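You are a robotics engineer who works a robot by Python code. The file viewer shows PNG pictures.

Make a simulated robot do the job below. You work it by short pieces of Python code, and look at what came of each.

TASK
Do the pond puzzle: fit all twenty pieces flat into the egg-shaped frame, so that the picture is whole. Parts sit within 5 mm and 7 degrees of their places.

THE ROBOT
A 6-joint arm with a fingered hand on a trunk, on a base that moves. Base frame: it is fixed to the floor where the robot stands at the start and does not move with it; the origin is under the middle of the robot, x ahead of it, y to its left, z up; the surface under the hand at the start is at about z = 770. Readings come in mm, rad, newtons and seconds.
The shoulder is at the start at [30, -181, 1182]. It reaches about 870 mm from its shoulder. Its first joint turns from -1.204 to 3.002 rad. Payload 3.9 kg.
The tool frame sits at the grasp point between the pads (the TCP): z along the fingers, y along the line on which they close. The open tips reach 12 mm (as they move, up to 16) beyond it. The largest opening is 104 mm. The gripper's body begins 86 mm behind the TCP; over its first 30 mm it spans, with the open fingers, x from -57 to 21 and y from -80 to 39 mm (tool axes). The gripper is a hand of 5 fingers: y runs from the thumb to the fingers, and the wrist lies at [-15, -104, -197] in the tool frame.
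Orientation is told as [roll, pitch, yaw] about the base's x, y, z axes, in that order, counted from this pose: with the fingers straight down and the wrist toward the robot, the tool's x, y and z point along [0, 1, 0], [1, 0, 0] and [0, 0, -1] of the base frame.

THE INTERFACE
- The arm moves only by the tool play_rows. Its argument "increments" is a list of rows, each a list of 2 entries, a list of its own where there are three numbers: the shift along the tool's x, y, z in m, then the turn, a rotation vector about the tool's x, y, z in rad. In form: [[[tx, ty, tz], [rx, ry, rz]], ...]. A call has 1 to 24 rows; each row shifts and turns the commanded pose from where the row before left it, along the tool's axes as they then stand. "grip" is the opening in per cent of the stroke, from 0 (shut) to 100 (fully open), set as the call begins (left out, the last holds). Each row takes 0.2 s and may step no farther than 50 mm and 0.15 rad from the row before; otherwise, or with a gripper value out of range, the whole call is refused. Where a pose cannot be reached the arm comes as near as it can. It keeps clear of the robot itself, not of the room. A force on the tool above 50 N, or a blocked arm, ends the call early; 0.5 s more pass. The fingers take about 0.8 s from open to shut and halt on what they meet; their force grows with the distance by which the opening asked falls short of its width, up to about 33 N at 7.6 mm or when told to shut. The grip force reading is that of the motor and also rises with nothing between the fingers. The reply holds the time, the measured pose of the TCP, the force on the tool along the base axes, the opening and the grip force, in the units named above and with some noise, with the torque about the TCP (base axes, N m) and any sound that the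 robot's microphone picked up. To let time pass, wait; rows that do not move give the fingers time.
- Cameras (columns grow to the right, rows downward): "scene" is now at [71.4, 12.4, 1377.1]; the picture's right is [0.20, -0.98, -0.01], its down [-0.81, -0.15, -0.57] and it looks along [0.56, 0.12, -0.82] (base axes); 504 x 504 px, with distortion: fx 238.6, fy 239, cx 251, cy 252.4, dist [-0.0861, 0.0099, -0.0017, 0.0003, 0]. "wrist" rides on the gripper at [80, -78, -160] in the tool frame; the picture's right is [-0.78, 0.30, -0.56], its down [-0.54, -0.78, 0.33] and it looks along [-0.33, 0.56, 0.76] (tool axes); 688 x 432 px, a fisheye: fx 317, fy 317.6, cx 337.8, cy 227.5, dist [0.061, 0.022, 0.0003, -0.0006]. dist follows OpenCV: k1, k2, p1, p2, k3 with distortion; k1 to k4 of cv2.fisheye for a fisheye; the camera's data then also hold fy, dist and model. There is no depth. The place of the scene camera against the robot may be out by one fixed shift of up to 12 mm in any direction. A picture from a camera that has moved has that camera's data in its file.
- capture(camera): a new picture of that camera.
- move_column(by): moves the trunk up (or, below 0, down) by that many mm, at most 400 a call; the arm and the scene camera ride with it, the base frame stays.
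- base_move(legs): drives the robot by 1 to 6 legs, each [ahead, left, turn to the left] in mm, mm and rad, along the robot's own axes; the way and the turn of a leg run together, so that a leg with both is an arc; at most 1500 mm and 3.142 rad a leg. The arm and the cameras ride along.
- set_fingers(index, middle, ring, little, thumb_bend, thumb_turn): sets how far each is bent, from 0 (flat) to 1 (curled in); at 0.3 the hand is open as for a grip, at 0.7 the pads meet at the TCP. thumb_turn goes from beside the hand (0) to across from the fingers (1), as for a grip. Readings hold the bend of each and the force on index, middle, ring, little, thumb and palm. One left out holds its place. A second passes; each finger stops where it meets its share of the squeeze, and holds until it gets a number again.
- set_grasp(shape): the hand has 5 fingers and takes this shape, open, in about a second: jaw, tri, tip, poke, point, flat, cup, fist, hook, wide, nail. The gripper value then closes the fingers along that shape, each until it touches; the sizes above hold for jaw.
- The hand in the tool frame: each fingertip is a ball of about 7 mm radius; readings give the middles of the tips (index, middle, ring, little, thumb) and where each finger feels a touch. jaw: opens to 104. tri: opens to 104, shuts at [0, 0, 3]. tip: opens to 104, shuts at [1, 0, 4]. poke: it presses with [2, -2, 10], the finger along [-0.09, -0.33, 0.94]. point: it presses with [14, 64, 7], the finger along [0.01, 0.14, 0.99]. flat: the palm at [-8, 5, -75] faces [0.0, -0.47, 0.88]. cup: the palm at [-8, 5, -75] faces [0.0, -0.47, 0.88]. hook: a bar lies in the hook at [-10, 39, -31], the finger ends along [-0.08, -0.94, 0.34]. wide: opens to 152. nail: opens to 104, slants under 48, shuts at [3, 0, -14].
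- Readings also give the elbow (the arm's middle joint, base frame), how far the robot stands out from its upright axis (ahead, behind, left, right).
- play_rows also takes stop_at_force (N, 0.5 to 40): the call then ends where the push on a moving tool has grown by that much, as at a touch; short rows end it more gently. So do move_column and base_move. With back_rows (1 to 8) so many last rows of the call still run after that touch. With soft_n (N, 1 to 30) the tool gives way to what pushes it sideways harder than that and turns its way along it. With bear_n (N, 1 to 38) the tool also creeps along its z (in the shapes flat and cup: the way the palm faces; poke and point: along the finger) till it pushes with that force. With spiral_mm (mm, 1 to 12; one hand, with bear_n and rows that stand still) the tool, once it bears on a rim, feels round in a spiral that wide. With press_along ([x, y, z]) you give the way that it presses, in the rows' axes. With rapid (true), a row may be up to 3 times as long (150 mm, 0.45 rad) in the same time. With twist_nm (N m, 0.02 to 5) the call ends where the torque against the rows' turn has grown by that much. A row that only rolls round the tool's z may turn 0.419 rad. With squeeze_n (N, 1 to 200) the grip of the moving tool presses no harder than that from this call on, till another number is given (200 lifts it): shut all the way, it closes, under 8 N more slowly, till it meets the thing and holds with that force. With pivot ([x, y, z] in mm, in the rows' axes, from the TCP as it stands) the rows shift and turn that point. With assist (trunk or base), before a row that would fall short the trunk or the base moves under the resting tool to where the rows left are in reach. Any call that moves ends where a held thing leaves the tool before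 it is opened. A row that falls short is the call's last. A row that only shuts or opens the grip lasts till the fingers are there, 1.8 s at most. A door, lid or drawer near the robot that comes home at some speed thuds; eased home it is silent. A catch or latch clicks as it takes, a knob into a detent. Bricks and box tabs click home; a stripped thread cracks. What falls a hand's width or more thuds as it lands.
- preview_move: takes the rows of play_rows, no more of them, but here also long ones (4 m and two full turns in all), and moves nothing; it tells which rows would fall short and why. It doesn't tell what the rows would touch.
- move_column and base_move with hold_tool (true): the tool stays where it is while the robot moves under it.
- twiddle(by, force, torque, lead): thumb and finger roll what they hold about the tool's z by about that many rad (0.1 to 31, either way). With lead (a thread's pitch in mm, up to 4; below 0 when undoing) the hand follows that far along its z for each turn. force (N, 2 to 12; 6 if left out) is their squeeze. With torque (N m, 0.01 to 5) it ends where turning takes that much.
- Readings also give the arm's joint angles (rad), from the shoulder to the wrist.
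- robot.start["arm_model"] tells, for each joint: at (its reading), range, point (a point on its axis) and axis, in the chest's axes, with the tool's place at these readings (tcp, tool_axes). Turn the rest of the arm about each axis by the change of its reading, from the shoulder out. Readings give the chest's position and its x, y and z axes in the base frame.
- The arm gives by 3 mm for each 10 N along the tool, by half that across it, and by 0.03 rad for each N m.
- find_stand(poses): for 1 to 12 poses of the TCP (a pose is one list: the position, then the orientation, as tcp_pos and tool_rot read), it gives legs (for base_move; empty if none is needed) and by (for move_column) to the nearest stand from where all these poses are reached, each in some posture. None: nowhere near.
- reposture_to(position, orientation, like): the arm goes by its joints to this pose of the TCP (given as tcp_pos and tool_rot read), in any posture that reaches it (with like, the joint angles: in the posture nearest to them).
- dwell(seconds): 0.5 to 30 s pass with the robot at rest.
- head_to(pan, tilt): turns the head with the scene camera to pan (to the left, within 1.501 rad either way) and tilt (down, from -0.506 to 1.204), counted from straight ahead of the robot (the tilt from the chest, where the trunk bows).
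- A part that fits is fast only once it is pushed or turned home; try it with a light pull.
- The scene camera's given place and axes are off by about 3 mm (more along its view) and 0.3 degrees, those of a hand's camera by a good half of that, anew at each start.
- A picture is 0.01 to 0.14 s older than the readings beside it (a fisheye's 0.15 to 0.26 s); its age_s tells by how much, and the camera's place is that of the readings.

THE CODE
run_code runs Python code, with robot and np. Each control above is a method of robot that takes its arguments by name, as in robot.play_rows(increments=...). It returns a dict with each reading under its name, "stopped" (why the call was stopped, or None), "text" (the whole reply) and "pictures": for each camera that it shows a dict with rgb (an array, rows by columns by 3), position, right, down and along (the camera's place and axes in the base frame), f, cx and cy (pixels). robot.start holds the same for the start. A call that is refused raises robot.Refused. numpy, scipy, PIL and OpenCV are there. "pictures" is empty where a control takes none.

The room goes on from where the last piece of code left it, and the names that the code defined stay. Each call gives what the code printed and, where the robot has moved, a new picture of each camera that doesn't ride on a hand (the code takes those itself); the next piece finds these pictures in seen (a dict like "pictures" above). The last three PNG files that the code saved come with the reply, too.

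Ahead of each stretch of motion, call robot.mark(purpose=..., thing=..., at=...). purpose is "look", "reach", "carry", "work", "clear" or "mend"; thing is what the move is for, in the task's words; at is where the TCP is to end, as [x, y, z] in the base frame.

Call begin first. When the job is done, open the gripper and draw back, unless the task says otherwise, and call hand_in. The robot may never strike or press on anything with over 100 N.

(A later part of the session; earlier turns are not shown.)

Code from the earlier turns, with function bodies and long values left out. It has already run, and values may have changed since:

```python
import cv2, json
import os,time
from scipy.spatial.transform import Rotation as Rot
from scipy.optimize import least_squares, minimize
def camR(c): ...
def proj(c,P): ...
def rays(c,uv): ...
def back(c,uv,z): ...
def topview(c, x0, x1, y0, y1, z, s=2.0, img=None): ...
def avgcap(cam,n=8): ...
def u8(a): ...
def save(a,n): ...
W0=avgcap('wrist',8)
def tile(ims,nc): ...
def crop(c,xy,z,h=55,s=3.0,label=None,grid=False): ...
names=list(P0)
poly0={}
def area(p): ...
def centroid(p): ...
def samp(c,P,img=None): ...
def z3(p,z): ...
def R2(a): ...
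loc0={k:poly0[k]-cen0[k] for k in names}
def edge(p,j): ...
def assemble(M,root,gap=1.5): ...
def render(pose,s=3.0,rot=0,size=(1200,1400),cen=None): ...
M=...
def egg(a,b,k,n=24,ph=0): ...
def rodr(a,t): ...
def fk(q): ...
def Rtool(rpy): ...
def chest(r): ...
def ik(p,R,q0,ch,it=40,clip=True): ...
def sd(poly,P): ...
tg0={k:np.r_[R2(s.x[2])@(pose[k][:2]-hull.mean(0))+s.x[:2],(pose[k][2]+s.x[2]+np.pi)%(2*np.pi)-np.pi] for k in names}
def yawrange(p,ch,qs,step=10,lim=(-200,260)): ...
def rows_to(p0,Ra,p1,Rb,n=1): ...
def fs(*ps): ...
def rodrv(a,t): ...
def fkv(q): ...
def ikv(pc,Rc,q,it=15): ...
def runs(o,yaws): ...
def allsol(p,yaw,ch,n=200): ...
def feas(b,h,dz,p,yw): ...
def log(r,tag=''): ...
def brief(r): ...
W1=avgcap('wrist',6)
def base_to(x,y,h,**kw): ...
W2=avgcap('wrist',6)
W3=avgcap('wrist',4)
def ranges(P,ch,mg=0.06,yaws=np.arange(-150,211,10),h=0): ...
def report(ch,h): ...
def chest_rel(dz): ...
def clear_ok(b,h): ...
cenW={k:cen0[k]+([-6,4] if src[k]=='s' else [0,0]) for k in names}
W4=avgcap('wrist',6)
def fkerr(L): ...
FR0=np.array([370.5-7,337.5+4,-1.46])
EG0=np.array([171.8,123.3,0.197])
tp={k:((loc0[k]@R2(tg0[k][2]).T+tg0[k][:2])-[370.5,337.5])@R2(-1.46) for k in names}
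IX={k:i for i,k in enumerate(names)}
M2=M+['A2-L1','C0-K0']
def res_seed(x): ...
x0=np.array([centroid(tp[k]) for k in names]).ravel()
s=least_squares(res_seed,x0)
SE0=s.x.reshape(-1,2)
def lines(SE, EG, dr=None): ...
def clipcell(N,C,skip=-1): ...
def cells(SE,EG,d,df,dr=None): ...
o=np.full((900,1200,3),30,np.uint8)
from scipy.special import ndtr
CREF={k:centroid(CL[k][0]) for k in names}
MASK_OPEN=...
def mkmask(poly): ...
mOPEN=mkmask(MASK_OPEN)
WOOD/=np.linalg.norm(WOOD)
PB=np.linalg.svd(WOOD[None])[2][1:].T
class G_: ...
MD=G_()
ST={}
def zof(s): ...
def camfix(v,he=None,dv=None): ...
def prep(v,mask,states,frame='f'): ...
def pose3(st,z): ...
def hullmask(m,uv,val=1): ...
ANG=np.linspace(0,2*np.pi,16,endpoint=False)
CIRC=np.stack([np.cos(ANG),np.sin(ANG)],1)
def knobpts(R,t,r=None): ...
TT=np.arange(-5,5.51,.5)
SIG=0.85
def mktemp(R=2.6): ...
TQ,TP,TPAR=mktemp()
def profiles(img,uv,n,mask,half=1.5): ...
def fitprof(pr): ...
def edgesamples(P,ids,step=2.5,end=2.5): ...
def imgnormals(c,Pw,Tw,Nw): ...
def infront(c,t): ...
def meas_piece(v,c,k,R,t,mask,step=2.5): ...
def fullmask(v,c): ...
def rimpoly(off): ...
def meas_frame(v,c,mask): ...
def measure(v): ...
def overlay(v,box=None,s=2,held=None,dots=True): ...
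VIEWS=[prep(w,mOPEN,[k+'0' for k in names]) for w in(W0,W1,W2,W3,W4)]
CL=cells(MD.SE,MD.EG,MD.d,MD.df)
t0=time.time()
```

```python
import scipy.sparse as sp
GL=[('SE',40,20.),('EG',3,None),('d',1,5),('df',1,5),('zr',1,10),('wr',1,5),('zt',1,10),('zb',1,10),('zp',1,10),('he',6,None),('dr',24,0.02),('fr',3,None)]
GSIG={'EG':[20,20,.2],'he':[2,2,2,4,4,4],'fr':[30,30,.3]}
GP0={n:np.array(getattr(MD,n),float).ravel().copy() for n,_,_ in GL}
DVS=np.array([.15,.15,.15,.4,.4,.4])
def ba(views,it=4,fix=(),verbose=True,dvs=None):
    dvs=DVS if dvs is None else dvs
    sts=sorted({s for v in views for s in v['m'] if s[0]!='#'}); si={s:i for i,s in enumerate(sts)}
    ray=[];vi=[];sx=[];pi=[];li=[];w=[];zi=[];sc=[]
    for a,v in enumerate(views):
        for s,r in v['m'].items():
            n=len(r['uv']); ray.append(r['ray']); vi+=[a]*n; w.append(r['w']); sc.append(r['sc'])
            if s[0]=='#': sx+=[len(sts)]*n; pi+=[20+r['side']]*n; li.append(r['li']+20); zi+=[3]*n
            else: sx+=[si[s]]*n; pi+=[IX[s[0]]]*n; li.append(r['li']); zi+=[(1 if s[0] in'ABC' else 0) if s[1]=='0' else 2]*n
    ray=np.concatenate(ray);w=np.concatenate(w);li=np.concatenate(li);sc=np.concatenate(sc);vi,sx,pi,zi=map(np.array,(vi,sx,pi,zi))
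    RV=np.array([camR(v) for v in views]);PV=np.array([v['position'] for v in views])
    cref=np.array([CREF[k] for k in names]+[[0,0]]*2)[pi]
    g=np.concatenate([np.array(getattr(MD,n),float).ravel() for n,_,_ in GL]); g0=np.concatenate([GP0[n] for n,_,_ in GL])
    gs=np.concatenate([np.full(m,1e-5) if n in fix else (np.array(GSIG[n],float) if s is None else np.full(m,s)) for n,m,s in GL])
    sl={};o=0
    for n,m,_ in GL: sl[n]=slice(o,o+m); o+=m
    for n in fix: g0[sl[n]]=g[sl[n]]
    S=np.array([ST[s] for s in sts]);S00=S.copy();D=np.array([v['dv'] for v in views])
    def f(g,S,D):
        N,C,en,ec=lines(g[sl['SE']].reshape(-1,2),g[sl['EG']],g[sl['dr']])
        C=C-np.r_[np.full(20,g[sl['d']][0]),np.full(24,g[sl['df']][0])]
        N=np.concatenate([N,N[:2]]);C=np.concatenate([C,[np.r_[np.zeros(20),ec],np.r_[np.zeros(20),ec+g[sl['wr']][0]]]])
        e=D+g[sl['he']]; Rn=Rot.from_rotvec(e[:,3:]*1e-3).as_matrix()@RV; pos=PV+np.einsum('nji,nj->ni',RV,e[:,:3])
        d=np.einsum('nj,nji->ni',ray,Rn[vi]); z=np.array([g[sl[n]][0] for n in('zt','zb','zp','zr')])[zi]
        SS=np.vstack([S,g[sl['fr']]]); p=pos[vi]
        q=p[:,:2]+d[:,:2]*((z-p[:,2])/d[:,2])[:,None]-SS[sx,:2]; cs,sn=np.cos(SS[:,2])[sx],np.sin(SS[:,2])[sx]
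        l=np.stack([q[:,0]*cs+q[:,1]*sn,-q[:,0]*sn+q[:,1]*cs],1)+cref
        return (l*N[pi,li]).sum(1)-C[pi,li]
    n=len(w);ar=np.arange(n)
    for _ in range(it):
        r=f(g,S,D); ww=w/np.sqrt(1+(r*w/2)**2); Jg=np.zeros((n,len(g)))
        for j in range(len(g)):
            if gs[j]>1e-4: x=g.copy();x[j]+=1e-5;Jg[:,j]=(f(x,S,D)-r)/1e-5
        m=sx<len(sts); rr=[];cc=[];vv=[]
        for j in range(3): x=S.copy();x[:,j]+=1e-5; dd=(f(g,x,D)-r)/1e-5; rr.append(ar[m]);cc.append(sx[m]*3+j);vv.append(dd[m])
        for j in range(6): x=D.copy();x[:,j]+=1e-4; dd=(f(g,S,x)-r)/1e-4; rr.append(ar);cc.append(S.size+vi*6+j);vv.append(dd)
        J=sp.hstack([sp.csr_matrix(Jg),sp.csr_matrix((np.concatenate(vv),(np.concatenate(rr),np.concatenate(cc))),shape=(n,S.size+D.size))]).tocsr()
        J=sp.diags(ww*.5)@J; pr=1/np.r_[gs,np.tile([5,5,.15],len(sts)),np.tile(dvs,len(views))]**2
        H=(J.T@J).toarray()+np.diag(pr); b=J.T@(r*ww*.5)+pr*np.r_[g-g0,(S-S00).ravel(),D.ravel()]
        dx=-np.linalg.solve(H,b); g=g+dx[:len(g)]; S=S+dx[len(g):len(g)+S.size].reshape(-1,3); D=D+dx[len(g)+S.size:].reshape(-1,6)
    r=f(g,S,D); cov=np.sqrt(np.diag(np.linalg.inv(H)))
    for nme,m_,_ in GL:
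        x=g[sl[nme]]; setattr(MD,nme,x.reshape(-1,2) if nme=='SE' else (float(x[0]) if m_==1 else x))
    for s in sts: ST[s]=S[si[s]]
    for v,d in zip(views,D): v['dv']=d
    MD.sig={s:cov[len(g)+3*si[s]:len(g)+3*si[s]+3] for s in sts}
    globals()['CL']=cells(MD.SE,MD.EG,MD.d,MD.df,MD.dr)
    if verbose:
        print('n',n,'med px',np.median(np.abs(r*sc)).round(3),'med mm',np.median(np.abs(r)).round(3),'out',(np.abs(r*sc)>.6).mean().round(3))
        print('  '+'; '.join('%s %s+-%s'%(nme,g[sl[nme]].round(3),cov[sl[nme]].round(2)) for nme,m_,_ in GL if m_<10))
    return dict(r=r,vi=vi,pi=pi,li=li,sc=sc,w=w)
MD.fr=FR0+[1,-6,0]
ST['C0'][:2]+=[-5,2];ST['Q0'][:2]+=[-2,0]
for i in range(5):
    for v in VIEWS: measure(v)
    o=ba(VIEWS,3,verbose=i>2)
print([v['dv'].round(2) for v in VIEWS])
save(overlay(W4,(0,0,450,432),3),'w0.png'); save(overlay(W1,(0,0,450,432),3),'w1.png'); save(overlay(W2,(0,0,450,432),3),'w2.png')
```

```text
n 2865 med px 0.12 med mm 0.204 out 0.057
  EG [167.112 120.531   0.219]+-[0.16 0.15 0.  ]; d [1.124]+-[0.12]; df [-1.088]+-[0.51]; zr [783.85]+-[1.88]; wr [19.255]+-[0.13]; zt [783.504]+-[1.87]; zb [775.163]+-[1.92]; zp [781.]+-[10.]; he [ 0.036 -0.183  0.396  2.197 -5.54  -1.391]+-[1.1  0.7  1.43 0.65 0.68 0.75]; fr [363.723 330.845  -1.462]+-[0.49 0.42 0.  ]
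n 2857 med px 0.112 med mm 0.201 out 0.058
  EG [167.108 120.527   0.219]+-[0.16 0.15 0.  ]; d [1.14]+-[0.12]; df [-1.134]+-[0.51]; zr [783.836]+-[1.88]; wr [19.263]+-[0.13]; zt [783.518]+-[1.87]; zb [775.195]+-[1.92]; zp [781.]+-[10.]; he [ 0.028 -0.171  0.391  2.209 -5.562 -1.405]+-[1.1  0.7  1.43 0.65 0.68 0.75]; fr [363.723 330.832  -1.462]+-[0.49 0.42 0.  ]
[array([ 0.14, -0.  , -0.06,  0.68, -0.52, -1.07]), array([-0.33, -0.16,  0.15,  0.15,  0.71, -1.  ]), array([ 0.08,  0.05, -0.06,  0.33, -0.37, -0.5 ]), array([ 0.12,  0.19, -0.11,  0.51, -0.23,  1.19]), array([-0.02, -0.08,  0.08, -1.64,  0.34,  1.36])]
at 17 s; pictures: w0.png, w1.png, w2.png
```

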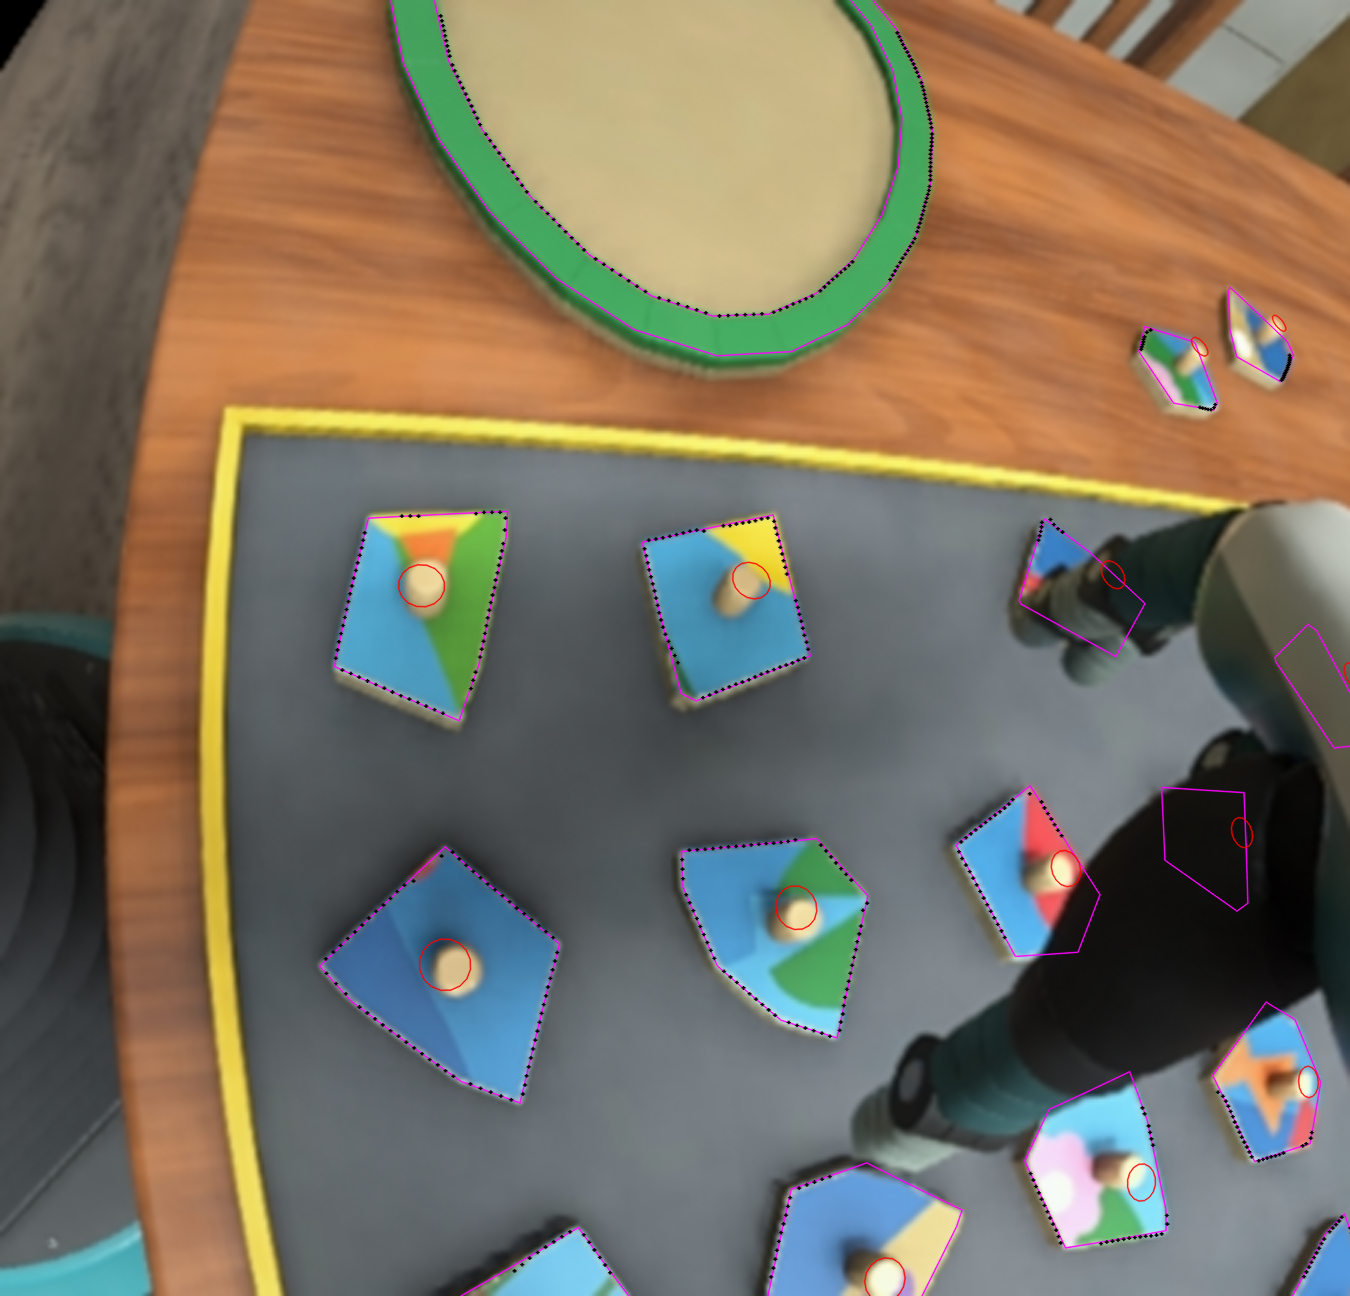

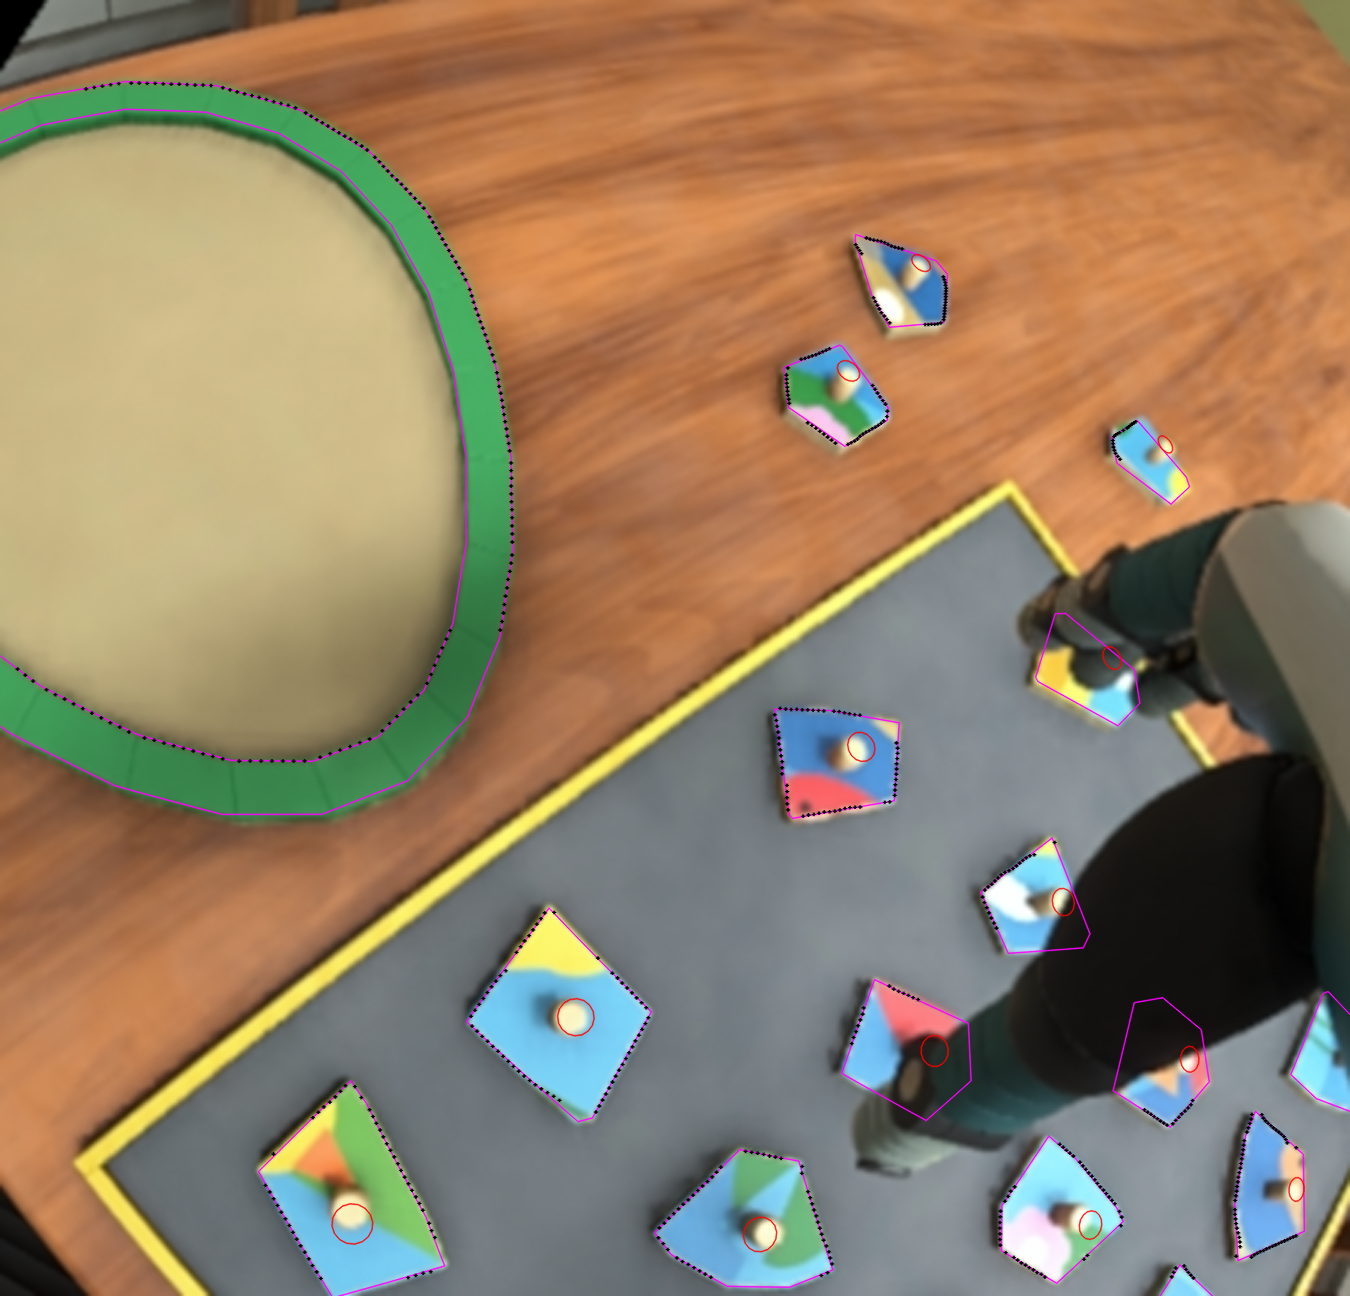

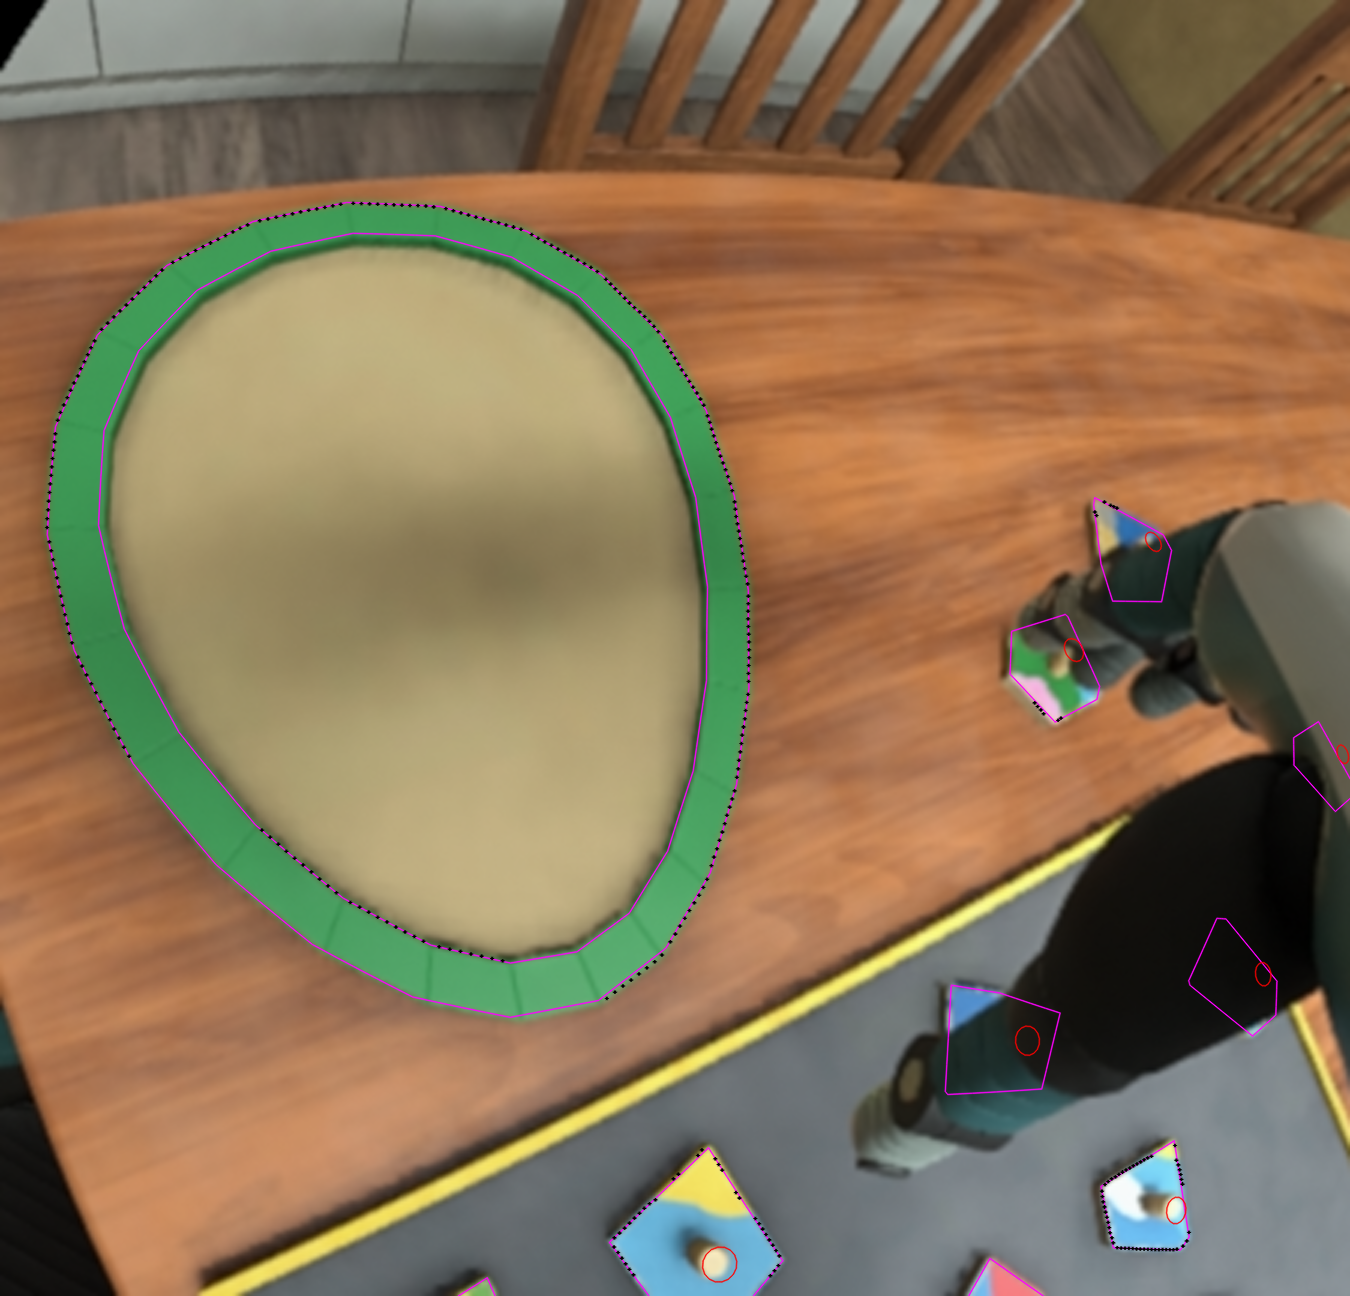

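```python
def recentre():
    global CL
    for k in names:
        c=centroid(CL[k][0]); d=c-CREF[k]
        for s in ST:
            if s[0]==k: ST[s][:2]+=R2(ST[s][2])@d
        CREF[k]=c
recentre()
def resid_table(o):
    for i,k in enumerate(names):
        m=o['pi']==i; s=k+': '
        for l in CL[k][1]:
            mm=m&(o['li']==l)
            s+='%s(%d) %.2f  '%(names[l] if l<20 else 'e%d'%(l-20),mm.sum(),np.median(o['r'][mm]) if mm.any() else 0)
        print(s,'area',round(area(CL[k][0])),round(area(poly0[k])*.97))
resid_table(o)
def pcrop(v,s,h=48,sc=3.2):
    c=camfix(v); xy=ST[s][:2]; m=u8(topview(c,xy[0]-h,xy[0]+h,xy[1]-h,xy[1]+h,zof(s),sc)).copy()
    P=(CL[s[0]][0]-CREF[s[0]])@R2(ST[s][2]).T
    cv2.polylines(m,[(np.stack([h-P[:,1],h-P[:,0]],1)*sc*16).astype(np.int32)],True,(255,0,255),1,cv2.LINE_AA,4)
    if s in v['m']:
        for q in back(c,v['m'][s]['uv'],zof(s))[:,:2]-xy: cv2.circle(m,(int((h-q[1])*sc),int((h-q[0])*sc)),1,(0,0,0),-1)
    kq=back(c,proj(c,z3(CIRC*MD.kr+xy,zof(s)+MD.kh)),zof(s))[:,:2]-xy
    cv2.polylines(m,[(np.stack([h-kq[:,1],h-kq[:,0]],1)*sc*16).astype(np.int32)],True,(255,0,0),1,cv2.LINE_AA,4)
    cv2.putText(m,s,(5,22),0,0.8,(255,255,255),2); return m
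def bestview(s): return max(VIEWS,key=lambda v:(v['m'][s]['w']**2).sum() if s in v['m'] else 0)
save(tile([pcrop(bestview(k+'0'),k+'0') for k in names],5),'cw.png')
```

```text
A: O(17) 0.03  H(32) 0.00  L(0) 0.00  I(23) 0.09  e15(0) 0.00  e16(11) -0.58  e17(16) 0.06   area 3369 3010
B: C(40) -0.20  G(8) -0.73  J(23) -0.19  F(0) 0.00  R(27) -0.00  N(32) -0.71  K(21) 1.69   area 2599 2464
C: D(1) -1.70  G(0) 0.00  B(12) -0.13  K(14) -0.13  Q(0) 0.00  T(8) -0.54   area 2493 2557
D: L(8) -0.15  H(5) -0.01  G(8) -0.03  C(0) 0.00  T(15) -0.14  P(0) 0.00  M(14) 0.04   area 2822 2799
E: I(2) -0.48  L(13) 0.42  M(1) -1.38  S(22) -0.00  e11(12) 0.12  e12(9) 0.20  e13(0) 0.00   area 4000 3726
F: R(53) 0.02  B(0) 0.00  J(30) -0.00  O(21) -0.00  e19(16) 0.16  e20(31) -0.02   area 2485 2330
G: B(6) -0.07  C(20) 0.39  D(45) -0.01  H(32) 0.08  J(51) -0.00   area 2269 2241
H: A(36) -0.15  O(28) -0.19  J(10) -0.91  G(17) 0.46  D(14) -0.40  L(16) -0.00   area 3044 2999
I: A(33) 0.36  L(0) 0.00  E(34) -0.01  e13(15) 0.20  e14(36) 0.23  e15(14) -0.62   area 3568 3436
J: B(43) 0.01  G(32) 0.02  H(7) -0.24  O(1) -3.01  F(40) 0.01   area 2438 2404
K: Q(18) 0.12  C(14) 0.42  B(35) 0.11  N(27) 0.33  e1(6) 0.41  e2(30) 0.16  e3(14) -0.01   area 2872 2785
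L: A(0) 0.00  H(7) 0.15  D(8) 0.00  M(22) 0.02  E(15) 0.07  I(0) 0.00   area 3316 3283
M: E(0) 0.00  L(71) 0.00  D(64) -0.02  P(58) 0.01  S(69) -0.08   area 2808 2893
N: K(46) -0.05  B(21) -0.54  R(44) 0.00  e22(9) -0.12  e23(25) -0.01  e0(18) -0.08  e1(14) -0.00   area 2635 2593
O: F(10) 0.38  J(14) -0.12  H(23) 0.08  A(7) 0.09  e17(0) 0.00  e18(1) -2.80  e19(0) 0.00   area 2955 2851
P: S(0) 0.00  M(1) -0.75  D(0) 0.00  T(19) -0.03  e6(5) -0.00  e7(13) -0.01  e8(0) 0.00   area 3593 3443
Q: T(20) -0.01  C(37) -0.00  K(17) -0.08  e3(6) 0.17  e4(44) 0.05  e5(5) -0.29   area 2498 2553
R: N(34) -0.01  B(30) 0.00  F(29) 0.00  e20(6) 0.05  e21(26) 0.08  e22(10) -0.00   area 2486 2406
S: E(28) -0.00  M(18) -0.21  P(0) 0.00  e8(0) 0.00  e9(0) 0.00  e10(14) 0.00  e11(2) -0.47   area 3751 3565
T: P(5) -0.09  D(3) -0.05  C(1) 2.10  Q(0) 0.00  e5(0) 0.00  e6(0) 0.00   area 3686 3677
at 17 s; pictures: cw.png
```

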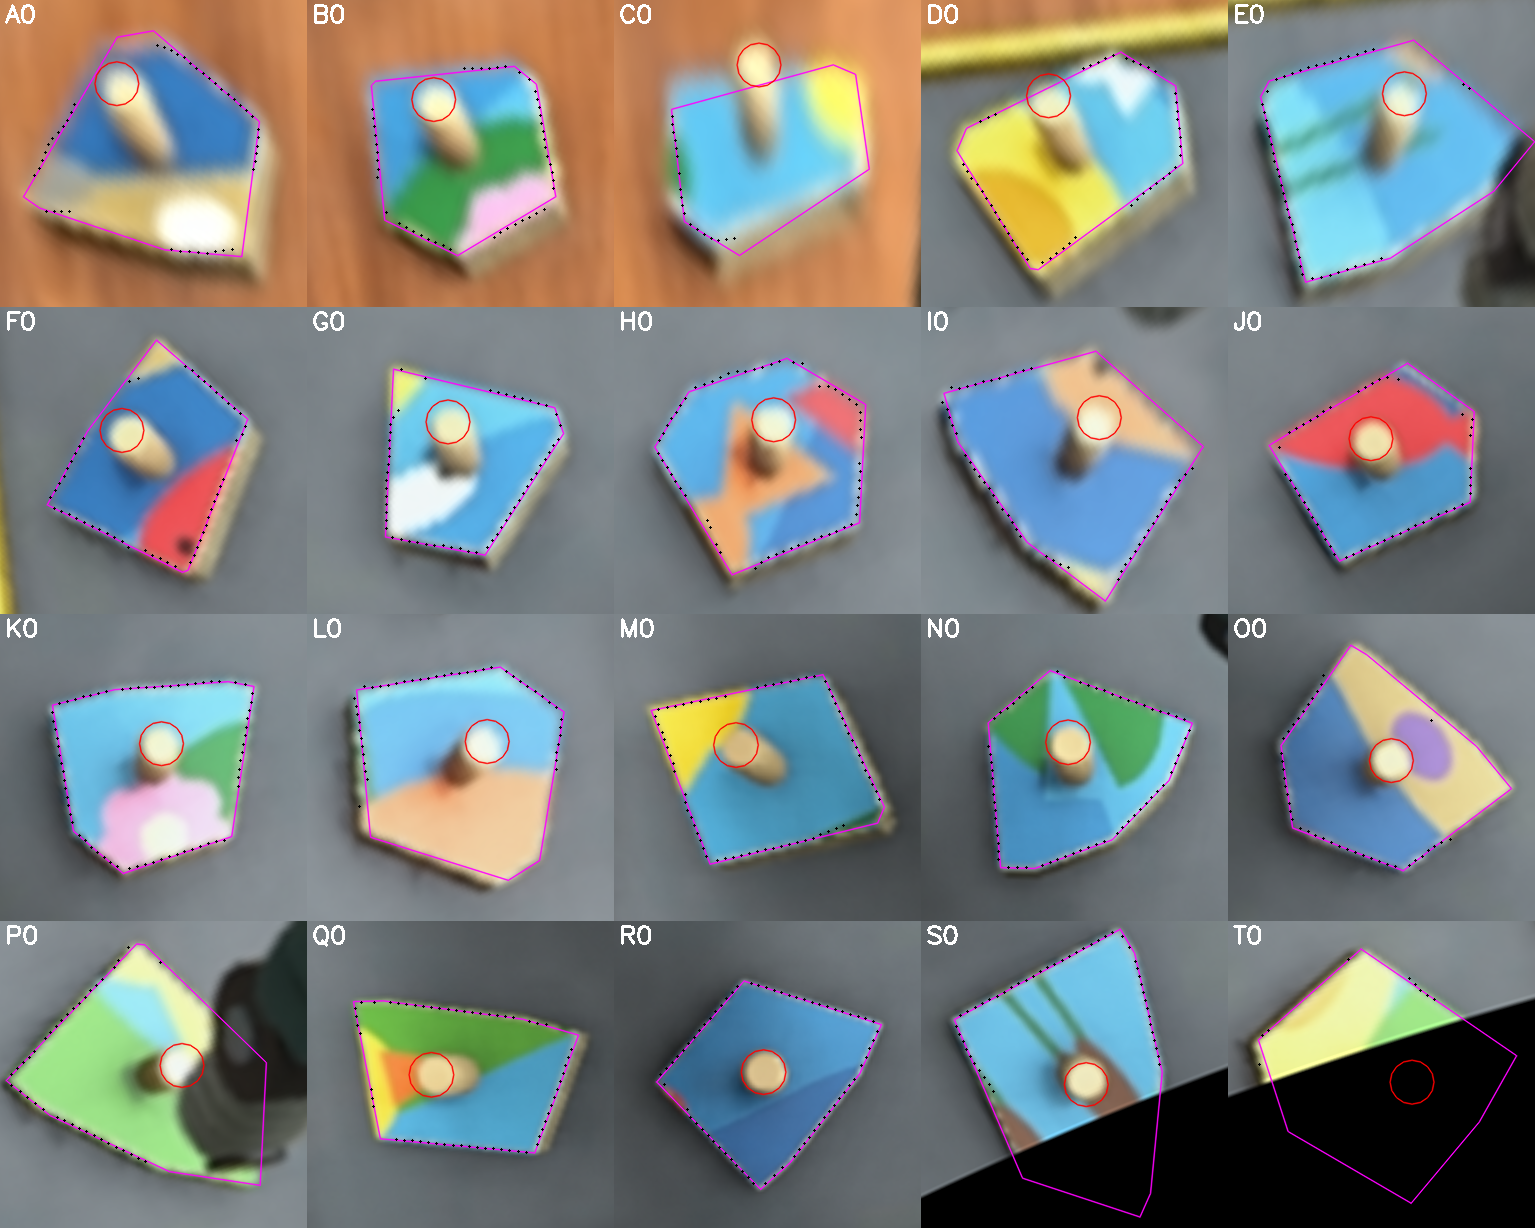

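```python
def plot(curves,xs,W=700,H=420,title='',yr=(0,255)):
    o=np.full((H,W,3),255,np.uint8)
    fx=lambda x:(x-xs[0])/(xs[-1]-xs[0])*(W-1); fy=lambda y:H-1-(y-yr[0])/(yr[1]-yr[0])*(H-1)
    for x in np.arange(np.ceil(xs[0]),xs[-1]): cv2.line(o,(int(fx(x)),0),(int(fx(x)),H),(0,0,0) if x==0 else (220,220,220),1)
    for y,col in curves: cv2.polylines(o,[(np.stack([fx(xs),fy(y)],1)*16).astype(np.int32)],False,col,1,cv2.LINE_AA,4)
    cv2.putText(o,title,(5,18),0,.6,(0,0,0),1); return o
def edgeprof(v,R,t,a,b,sgn=1,title=''):
    c=camfix(v); s=np.linspace(.2,.8,60)[:,None]; p=a+(b-a)*s; tg=(b-a)/np.linalg.norm(b-a); n=np.array([tg[1],-tg[0]])*sgn
    xs=np.arange(-6,7,.1); P=z3(p[:,None]+n*xs[None,:,None],0)@R.T+t
    uv=proj(c,P).astype(np.float32); pr=cv2.remap(v['rgb'],uv[...,0],uv[...,1],cv2.INTER_CUBIC).mean(0)
    Y=pr@[.299,.587,.114]; sc=np.linalg.norm(uv[30,-1]-uv[30,0])/12.9
    return plot([(pr[:,0],(255,0,0)),(pr[:,1],(0,160,0)),(pr[:,2],(0,0,255)),(Y,(0,0,0)),((pr[:,2]-Y)*.564+128,(0,200,200)),((pr[:,0]-Y)*.713+128,(200,0,200))],xs,W=500,H=330,title=title+' %.2f px/mm'%sc)
ims=[]
for v,s in((W4,'R0'),(W4,'Q0')):
    P,ids=CL[s[0]]; P=P-CREF[s[0]]; R,t=pose3(ST[s],zof(s))
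    for j in range(len(P)):
        a,b=edge(P,j)
        if np.linalg.norm(a-b)>30: ims.append(edgeprof(v,R,t,a,b,1,s+' %d'%ids[j]))
R,t=pose3(MD.fr,MD.zr)
for v,off,j in((W2,0,20),(W2,MD.wr,20),(W2,0,12),(W4,0,23)):
    P,ids=rimpoly(off); a,b=edge(P,ids.index(j)); ims.append(edgeprof(v,R,t,a,b,1 if off else -1,'rim %.0f %d'%(off,j)))
save(tile(ims,3),'a1.png')
```

```text
at 17 s; pictures: a1.png
```

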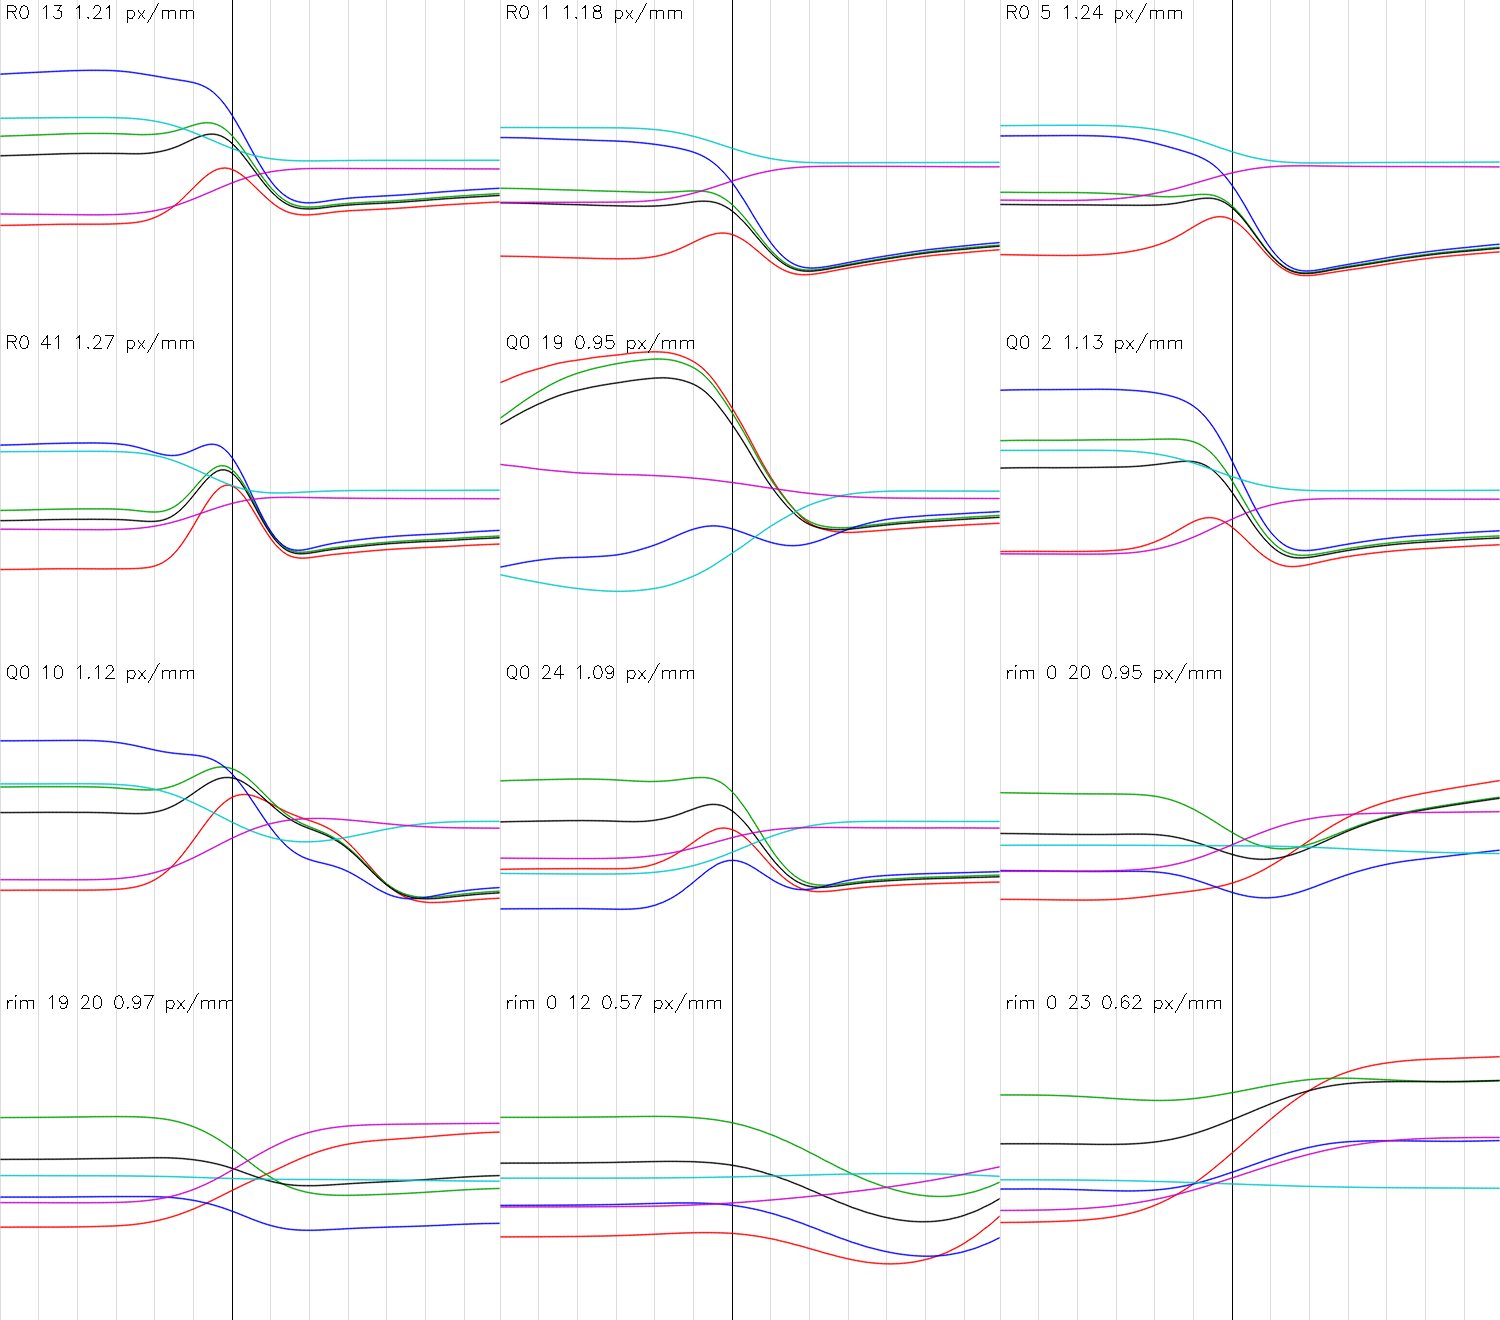

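```python
YCC=np.array([[.299,.587,.114],[-.169,-.331,.5],[.5,-.419,-.081]])
WY=YCC@np.array([235,200,145.]); WY/=WY[0]
T2=np.arange(-4.5,4.51,.5); OFS=np.arange(-2.4,2.41,.2)
PSF=dict(sy=.72,sc=.9,sh=.18,ws=.5)
def stY(x): return (1+PSF['sh'])*ndtr(x/PSF['sy'])-PSF['sh']*ndtr(x/(PSF['sy']*2))
def stC(x): return ndtr(x/PSF['sc'])
def prof2(v,uv,n,mask,half=1.5):
    tg=np.stack([-n[:,1],n[:,0]],1); ss=np.linspace(-half,half,5)
    g=(uv[:,None,None]+n[:,None,None]*T2[None,:,None,None]+tg[:,None,None]*ss[None,None,:,None]).astype(np.float32)
    a=g[...,0].reshape(len(uv),-1);b=g[...,1].reshape(len(uv),-1)
    pr=cv2.remap(v['rgb'],a,b,cv2.INTER_CUBIC).reshape(len(uv),len(T2),5,3).mean(2)@YCC.T
    bad=cv2.remap(mask.astype(np.uint8),a,b,cv2.INTER_NEAREST,borderValue=1).reshape(len(uv),len(T2),5)[:,2:-2].any((1,2))
    return pr,bad
CW=np.array([1,1.3,1.3])
def fit2(pr,ws,wd,kind='piece',gap=None):
    # edge at t0 = outer edge of the top face; ws strip width (px), wd side/gap width (px)
    n=len(pr);nt=len(T2); x=(T2[None,None]-OFS[None,:,None])*np.ones((n,1,1)); ws=ws[:,None,None]; wd=wd[:,None,None]
    w2=0*ws if gap is None else ws*gap[:,None,None]
    def parts(f):
        a,b,c,d=f(x+ws),f(x),f(x-wd),f(x-wd-w2); return 1-a,a-b+d*0+(c-d),b-c,d
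    Y=parts(stY);C=parts(stC); A=np.zeros((n,len(OFS),3,nt,9),np.float32)
    for ch_ in range(3):
        F=Y if ch_==0 else C
        A[:,:,ch_,:,ch_]=F[0]; A[:,:,ch_,:,3+ch_]=F[3]
        if kind=='rim': 
            col=pr[:,:3,ch_].mean(1)/np.maximum(pr[:,:3,0].mean(1),10); A[:,:,ch_,:,7]=F[2]*col[:,None,None]
        else: A[:,:,ch_,:,6]=F[1]*WY[ch_]; A[:,:,ch_,:,7]=F[2]*WY[ch_]
    A[:,:,0,:,8]=Y[3]*np.clip(x-wd,0,9)/3
    A*=CW[None,None,:,None,None].astype(np.float32); A=A.reshape(n,len(OFS),-1,9); y=(pr*CW).transpose(0,2,1).reshape(n,-1)
    lam=np.array([1e-4,1e-4,1e-4,2e-3,.01,.01,.004,.004,.05]); p0=np.zeros((n,9)); p0[:,3]=pr[:,-1,0]; p0[:,6]=190; p0[:,7]=110
    if kind=='rim': p0[:,7]=.42*pr[:,:3,0].mean(1); lam[7]=.1
    if gap is not None: p0[:,7]=np.where(gap>0,50,110)
    At=A.transpose(0,1,3,2); H=(At@A).astype(float)+np.diag(lam); b=(At@y[:,None,:,None].astype(np.float32))[...,0]+(lam*p0)[:,None]
    co=np.linalg.solve(H,b[...,None])[...,0]
    E=(((A@co[...,None].astype(np.float32))[...,0]-y[:,None])**2).sum(-1)+(lam*(co-p0[:,None])**2).sum(-1)
    j=E.argmin(1); jj=np.clip(j,1,len(OFS)-2); ar=np.arange(n); e0,e1,e2=E[ar,jj-1],E[ar,jj],E[ar,jj+1]
    t0=OFS[jj]+.2*np.clip((e0-e2)/np.maximum(2*(e0+e2-2*e1),1e-6),-1,1)
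    far=np.abs(OFS[None]-t0[:,None])>=.55; mg=np.where(far,E,1e9).min(1)-e1
    sig=.6*np.sqrt((e1/(3*nt)+1.)*4/np.maximum(mg,1e-3))
    sig[j!=jj]=9
    return t0,sig,e1,co[ar,jj]
def nb_gap(v,s,Pw):
    # distance (mm) from edge points to the nearest other placed piece or the rim
    if s[1]=='0': return np.full(len(Pw),99.)
    R,t=pose3(MD.fr,0); g=-sd(rimpoly(0)[0],((Pw-t)@R)[:,:2])
    for o in v['states']:
        if o!=s and o[1]!='0':
            R,t=pose3(ST[o],0); g=np.minimum(g,sd(CL[o[0]][0]-CREF[o[0]],((Pw-t)@R)[:,:2]))
    return g
def meas_piece(v,c,k,R,t,mask,step=2.5,s=None,raw=False):
    P,ids=CL[k]; p,tg,li=edgesamples(P-CREF[k],ids,step)
    Pw=z3(p,0)@R.T+t; Tw=z3(tg,0)@R.T; Nw=z3(np.stack([tg[:,1],-tg[:,0]],1),0)@R.T
    uv,n,sc=imgnormals(c,Pw,Tw,Nw)
    pr,bad=prof2(v,uv,n,mask); m=~bad&(sc>.35)
    e=dict(uv=np.zeros((0,2)),li=li[:0],w=sc[:0],sc=sc[:0],t0=sc[:0],p=p[:0])
    if m.sum()<3: return e
    uv,n,sc,pr,li,p,Pw=uv[m],n[m],sc[m],pr[m],li[m],p[m],Pw[m]
    wd=np.maximum(((proj(c,Pw-R[:,2]*MD.th)-uv)*n).sum(1),0)
    g=nb_gap(v,s,Pw) if s else np.full(len(uv),99.); adj=g*sc<4.5
    wd=np.where(adj,np.maximum(g,.4)*sc,wd)
    t0,sig,E,co=fit2(pr,PSF['ws']*sc,wd,gap=adj*1.0)
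    if raw: return t0,sig,E,co
    ok=(sig<.3)
    return dict(uv=(uv+n*t0[:,None])[ok],li=li[ok],w=(sc/np.hypot(sig,.13)*np.where(adj,.35,1))[ok],sc=sc[ok],t0=t0[ok],p=p[ok])
def meas_frame(v,c,mask):
    out=[];R,t=pose3(MD.fr,MD.zr)
    for side in(0,1):
        P,ids=rimpoly(MD.wr*side); p,tg,li=edgesamples(P,ids,3.5,3)
        Pw=z3(p,0)@R.T+t; Tw=z3(tg,0)@R.T; Nw=z3(np.stack([tg[:,1],-tg[:,0]],1),0)@R.T*(1 if side else -1)
        uv,n,sc=imgnormals(c,Pw,Tw,Nw)
        pr,bad=prof2(v,uv,n,mask); d=Pw-c['position']; m=~bad&(sc>.35)&((d@c['along'])/np.linalg.norm(d,axis=1)>.3)
        if side==0:
            for s in v['states']:
                if s[1]!='0':
                    Rp,tp_=pose3(ST[s],0); m&=sd(CL[s[0]][0]-CREF[s[0]],((Pw-tp_)@Rp)[:,:2])>7
        if m.sum()<4: continue
        uv,n,sc,pr,li,Pw=uv[m],n[m],sc[m],pr[m],li[m],Pw[m]
        wd=np.maximum(((proj(c,Pw-[0,0,MD.hr])-uv)*n).sum(1),0)
        t0,sig,E,co=fit2(pr,0*sc,wd,'rim'); ok=sig<.3
        out.append(dict(uv=(uv+n*t0[:,None])[ok],li=li[ok],w=(sc/np.hypot(sig,.13))[ok],sc=sc[ok],t0=t0[ok],side=side))
    return out
def measure(v,only=None):
    c=camfix(v); m=fullmask(v,c)
    if only is None or 'm' not in v: v['m']={}
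    for s in v['states']:
        R,t=pose3(ST[s],zof(s))
        if (only is not None and s not in only) or not infront(c,t): continue
        v['m'].pop(s,None)
        r=meas_piece(v,c,s[0],R,t,m,s=s)
        if len(r['uv'])>=6: v['m'][s]=r
    if only is None:
        for r in meas_frame(v,c,m):
            if len(r['uv'])>=4: v['m']['#%d'%r['side']]=r
    c0=dict(v); c0['right'],c0['down'],c0['along']=np.eye(3)
    for r in v['m'].values(): r['ray']=rays(c0,r['uv'])
c=camfix(W4); m=fullmask(W4,c)
def cost(x):
    PSF.update(sy=x[0],sc=x[1],sh=x[2],ws=x[3]); MD.th=x[4]
    E=np.concatenate([meas_piece(W4,c,k,*pose3(ST[k+'0'],MD.zt),m,step=4,raw=True)[2] for k in 'RQMN'])
    return np.log(E+60).mean()
t0=time.time(); s=minimize(cost,[.72,.9,.18,.5,8],method='Nelder-Mead',options=dict(maxfev=150,initial_simplex=np.array([.72,.9,.18,.5,8])+np.r_[np.zeros((1,5)),np.diag([.1,.1,.1,.15,1.5])])); print(s.x,np.exp(s.fun)-60,time.time()-t0); cost(s.x)
```

```text
[0.949 1.464 0.583 0.463 6.812] 119.5189261860003 8.951143503189087
at 17 s; pictures: none, as the robot has not moved
```

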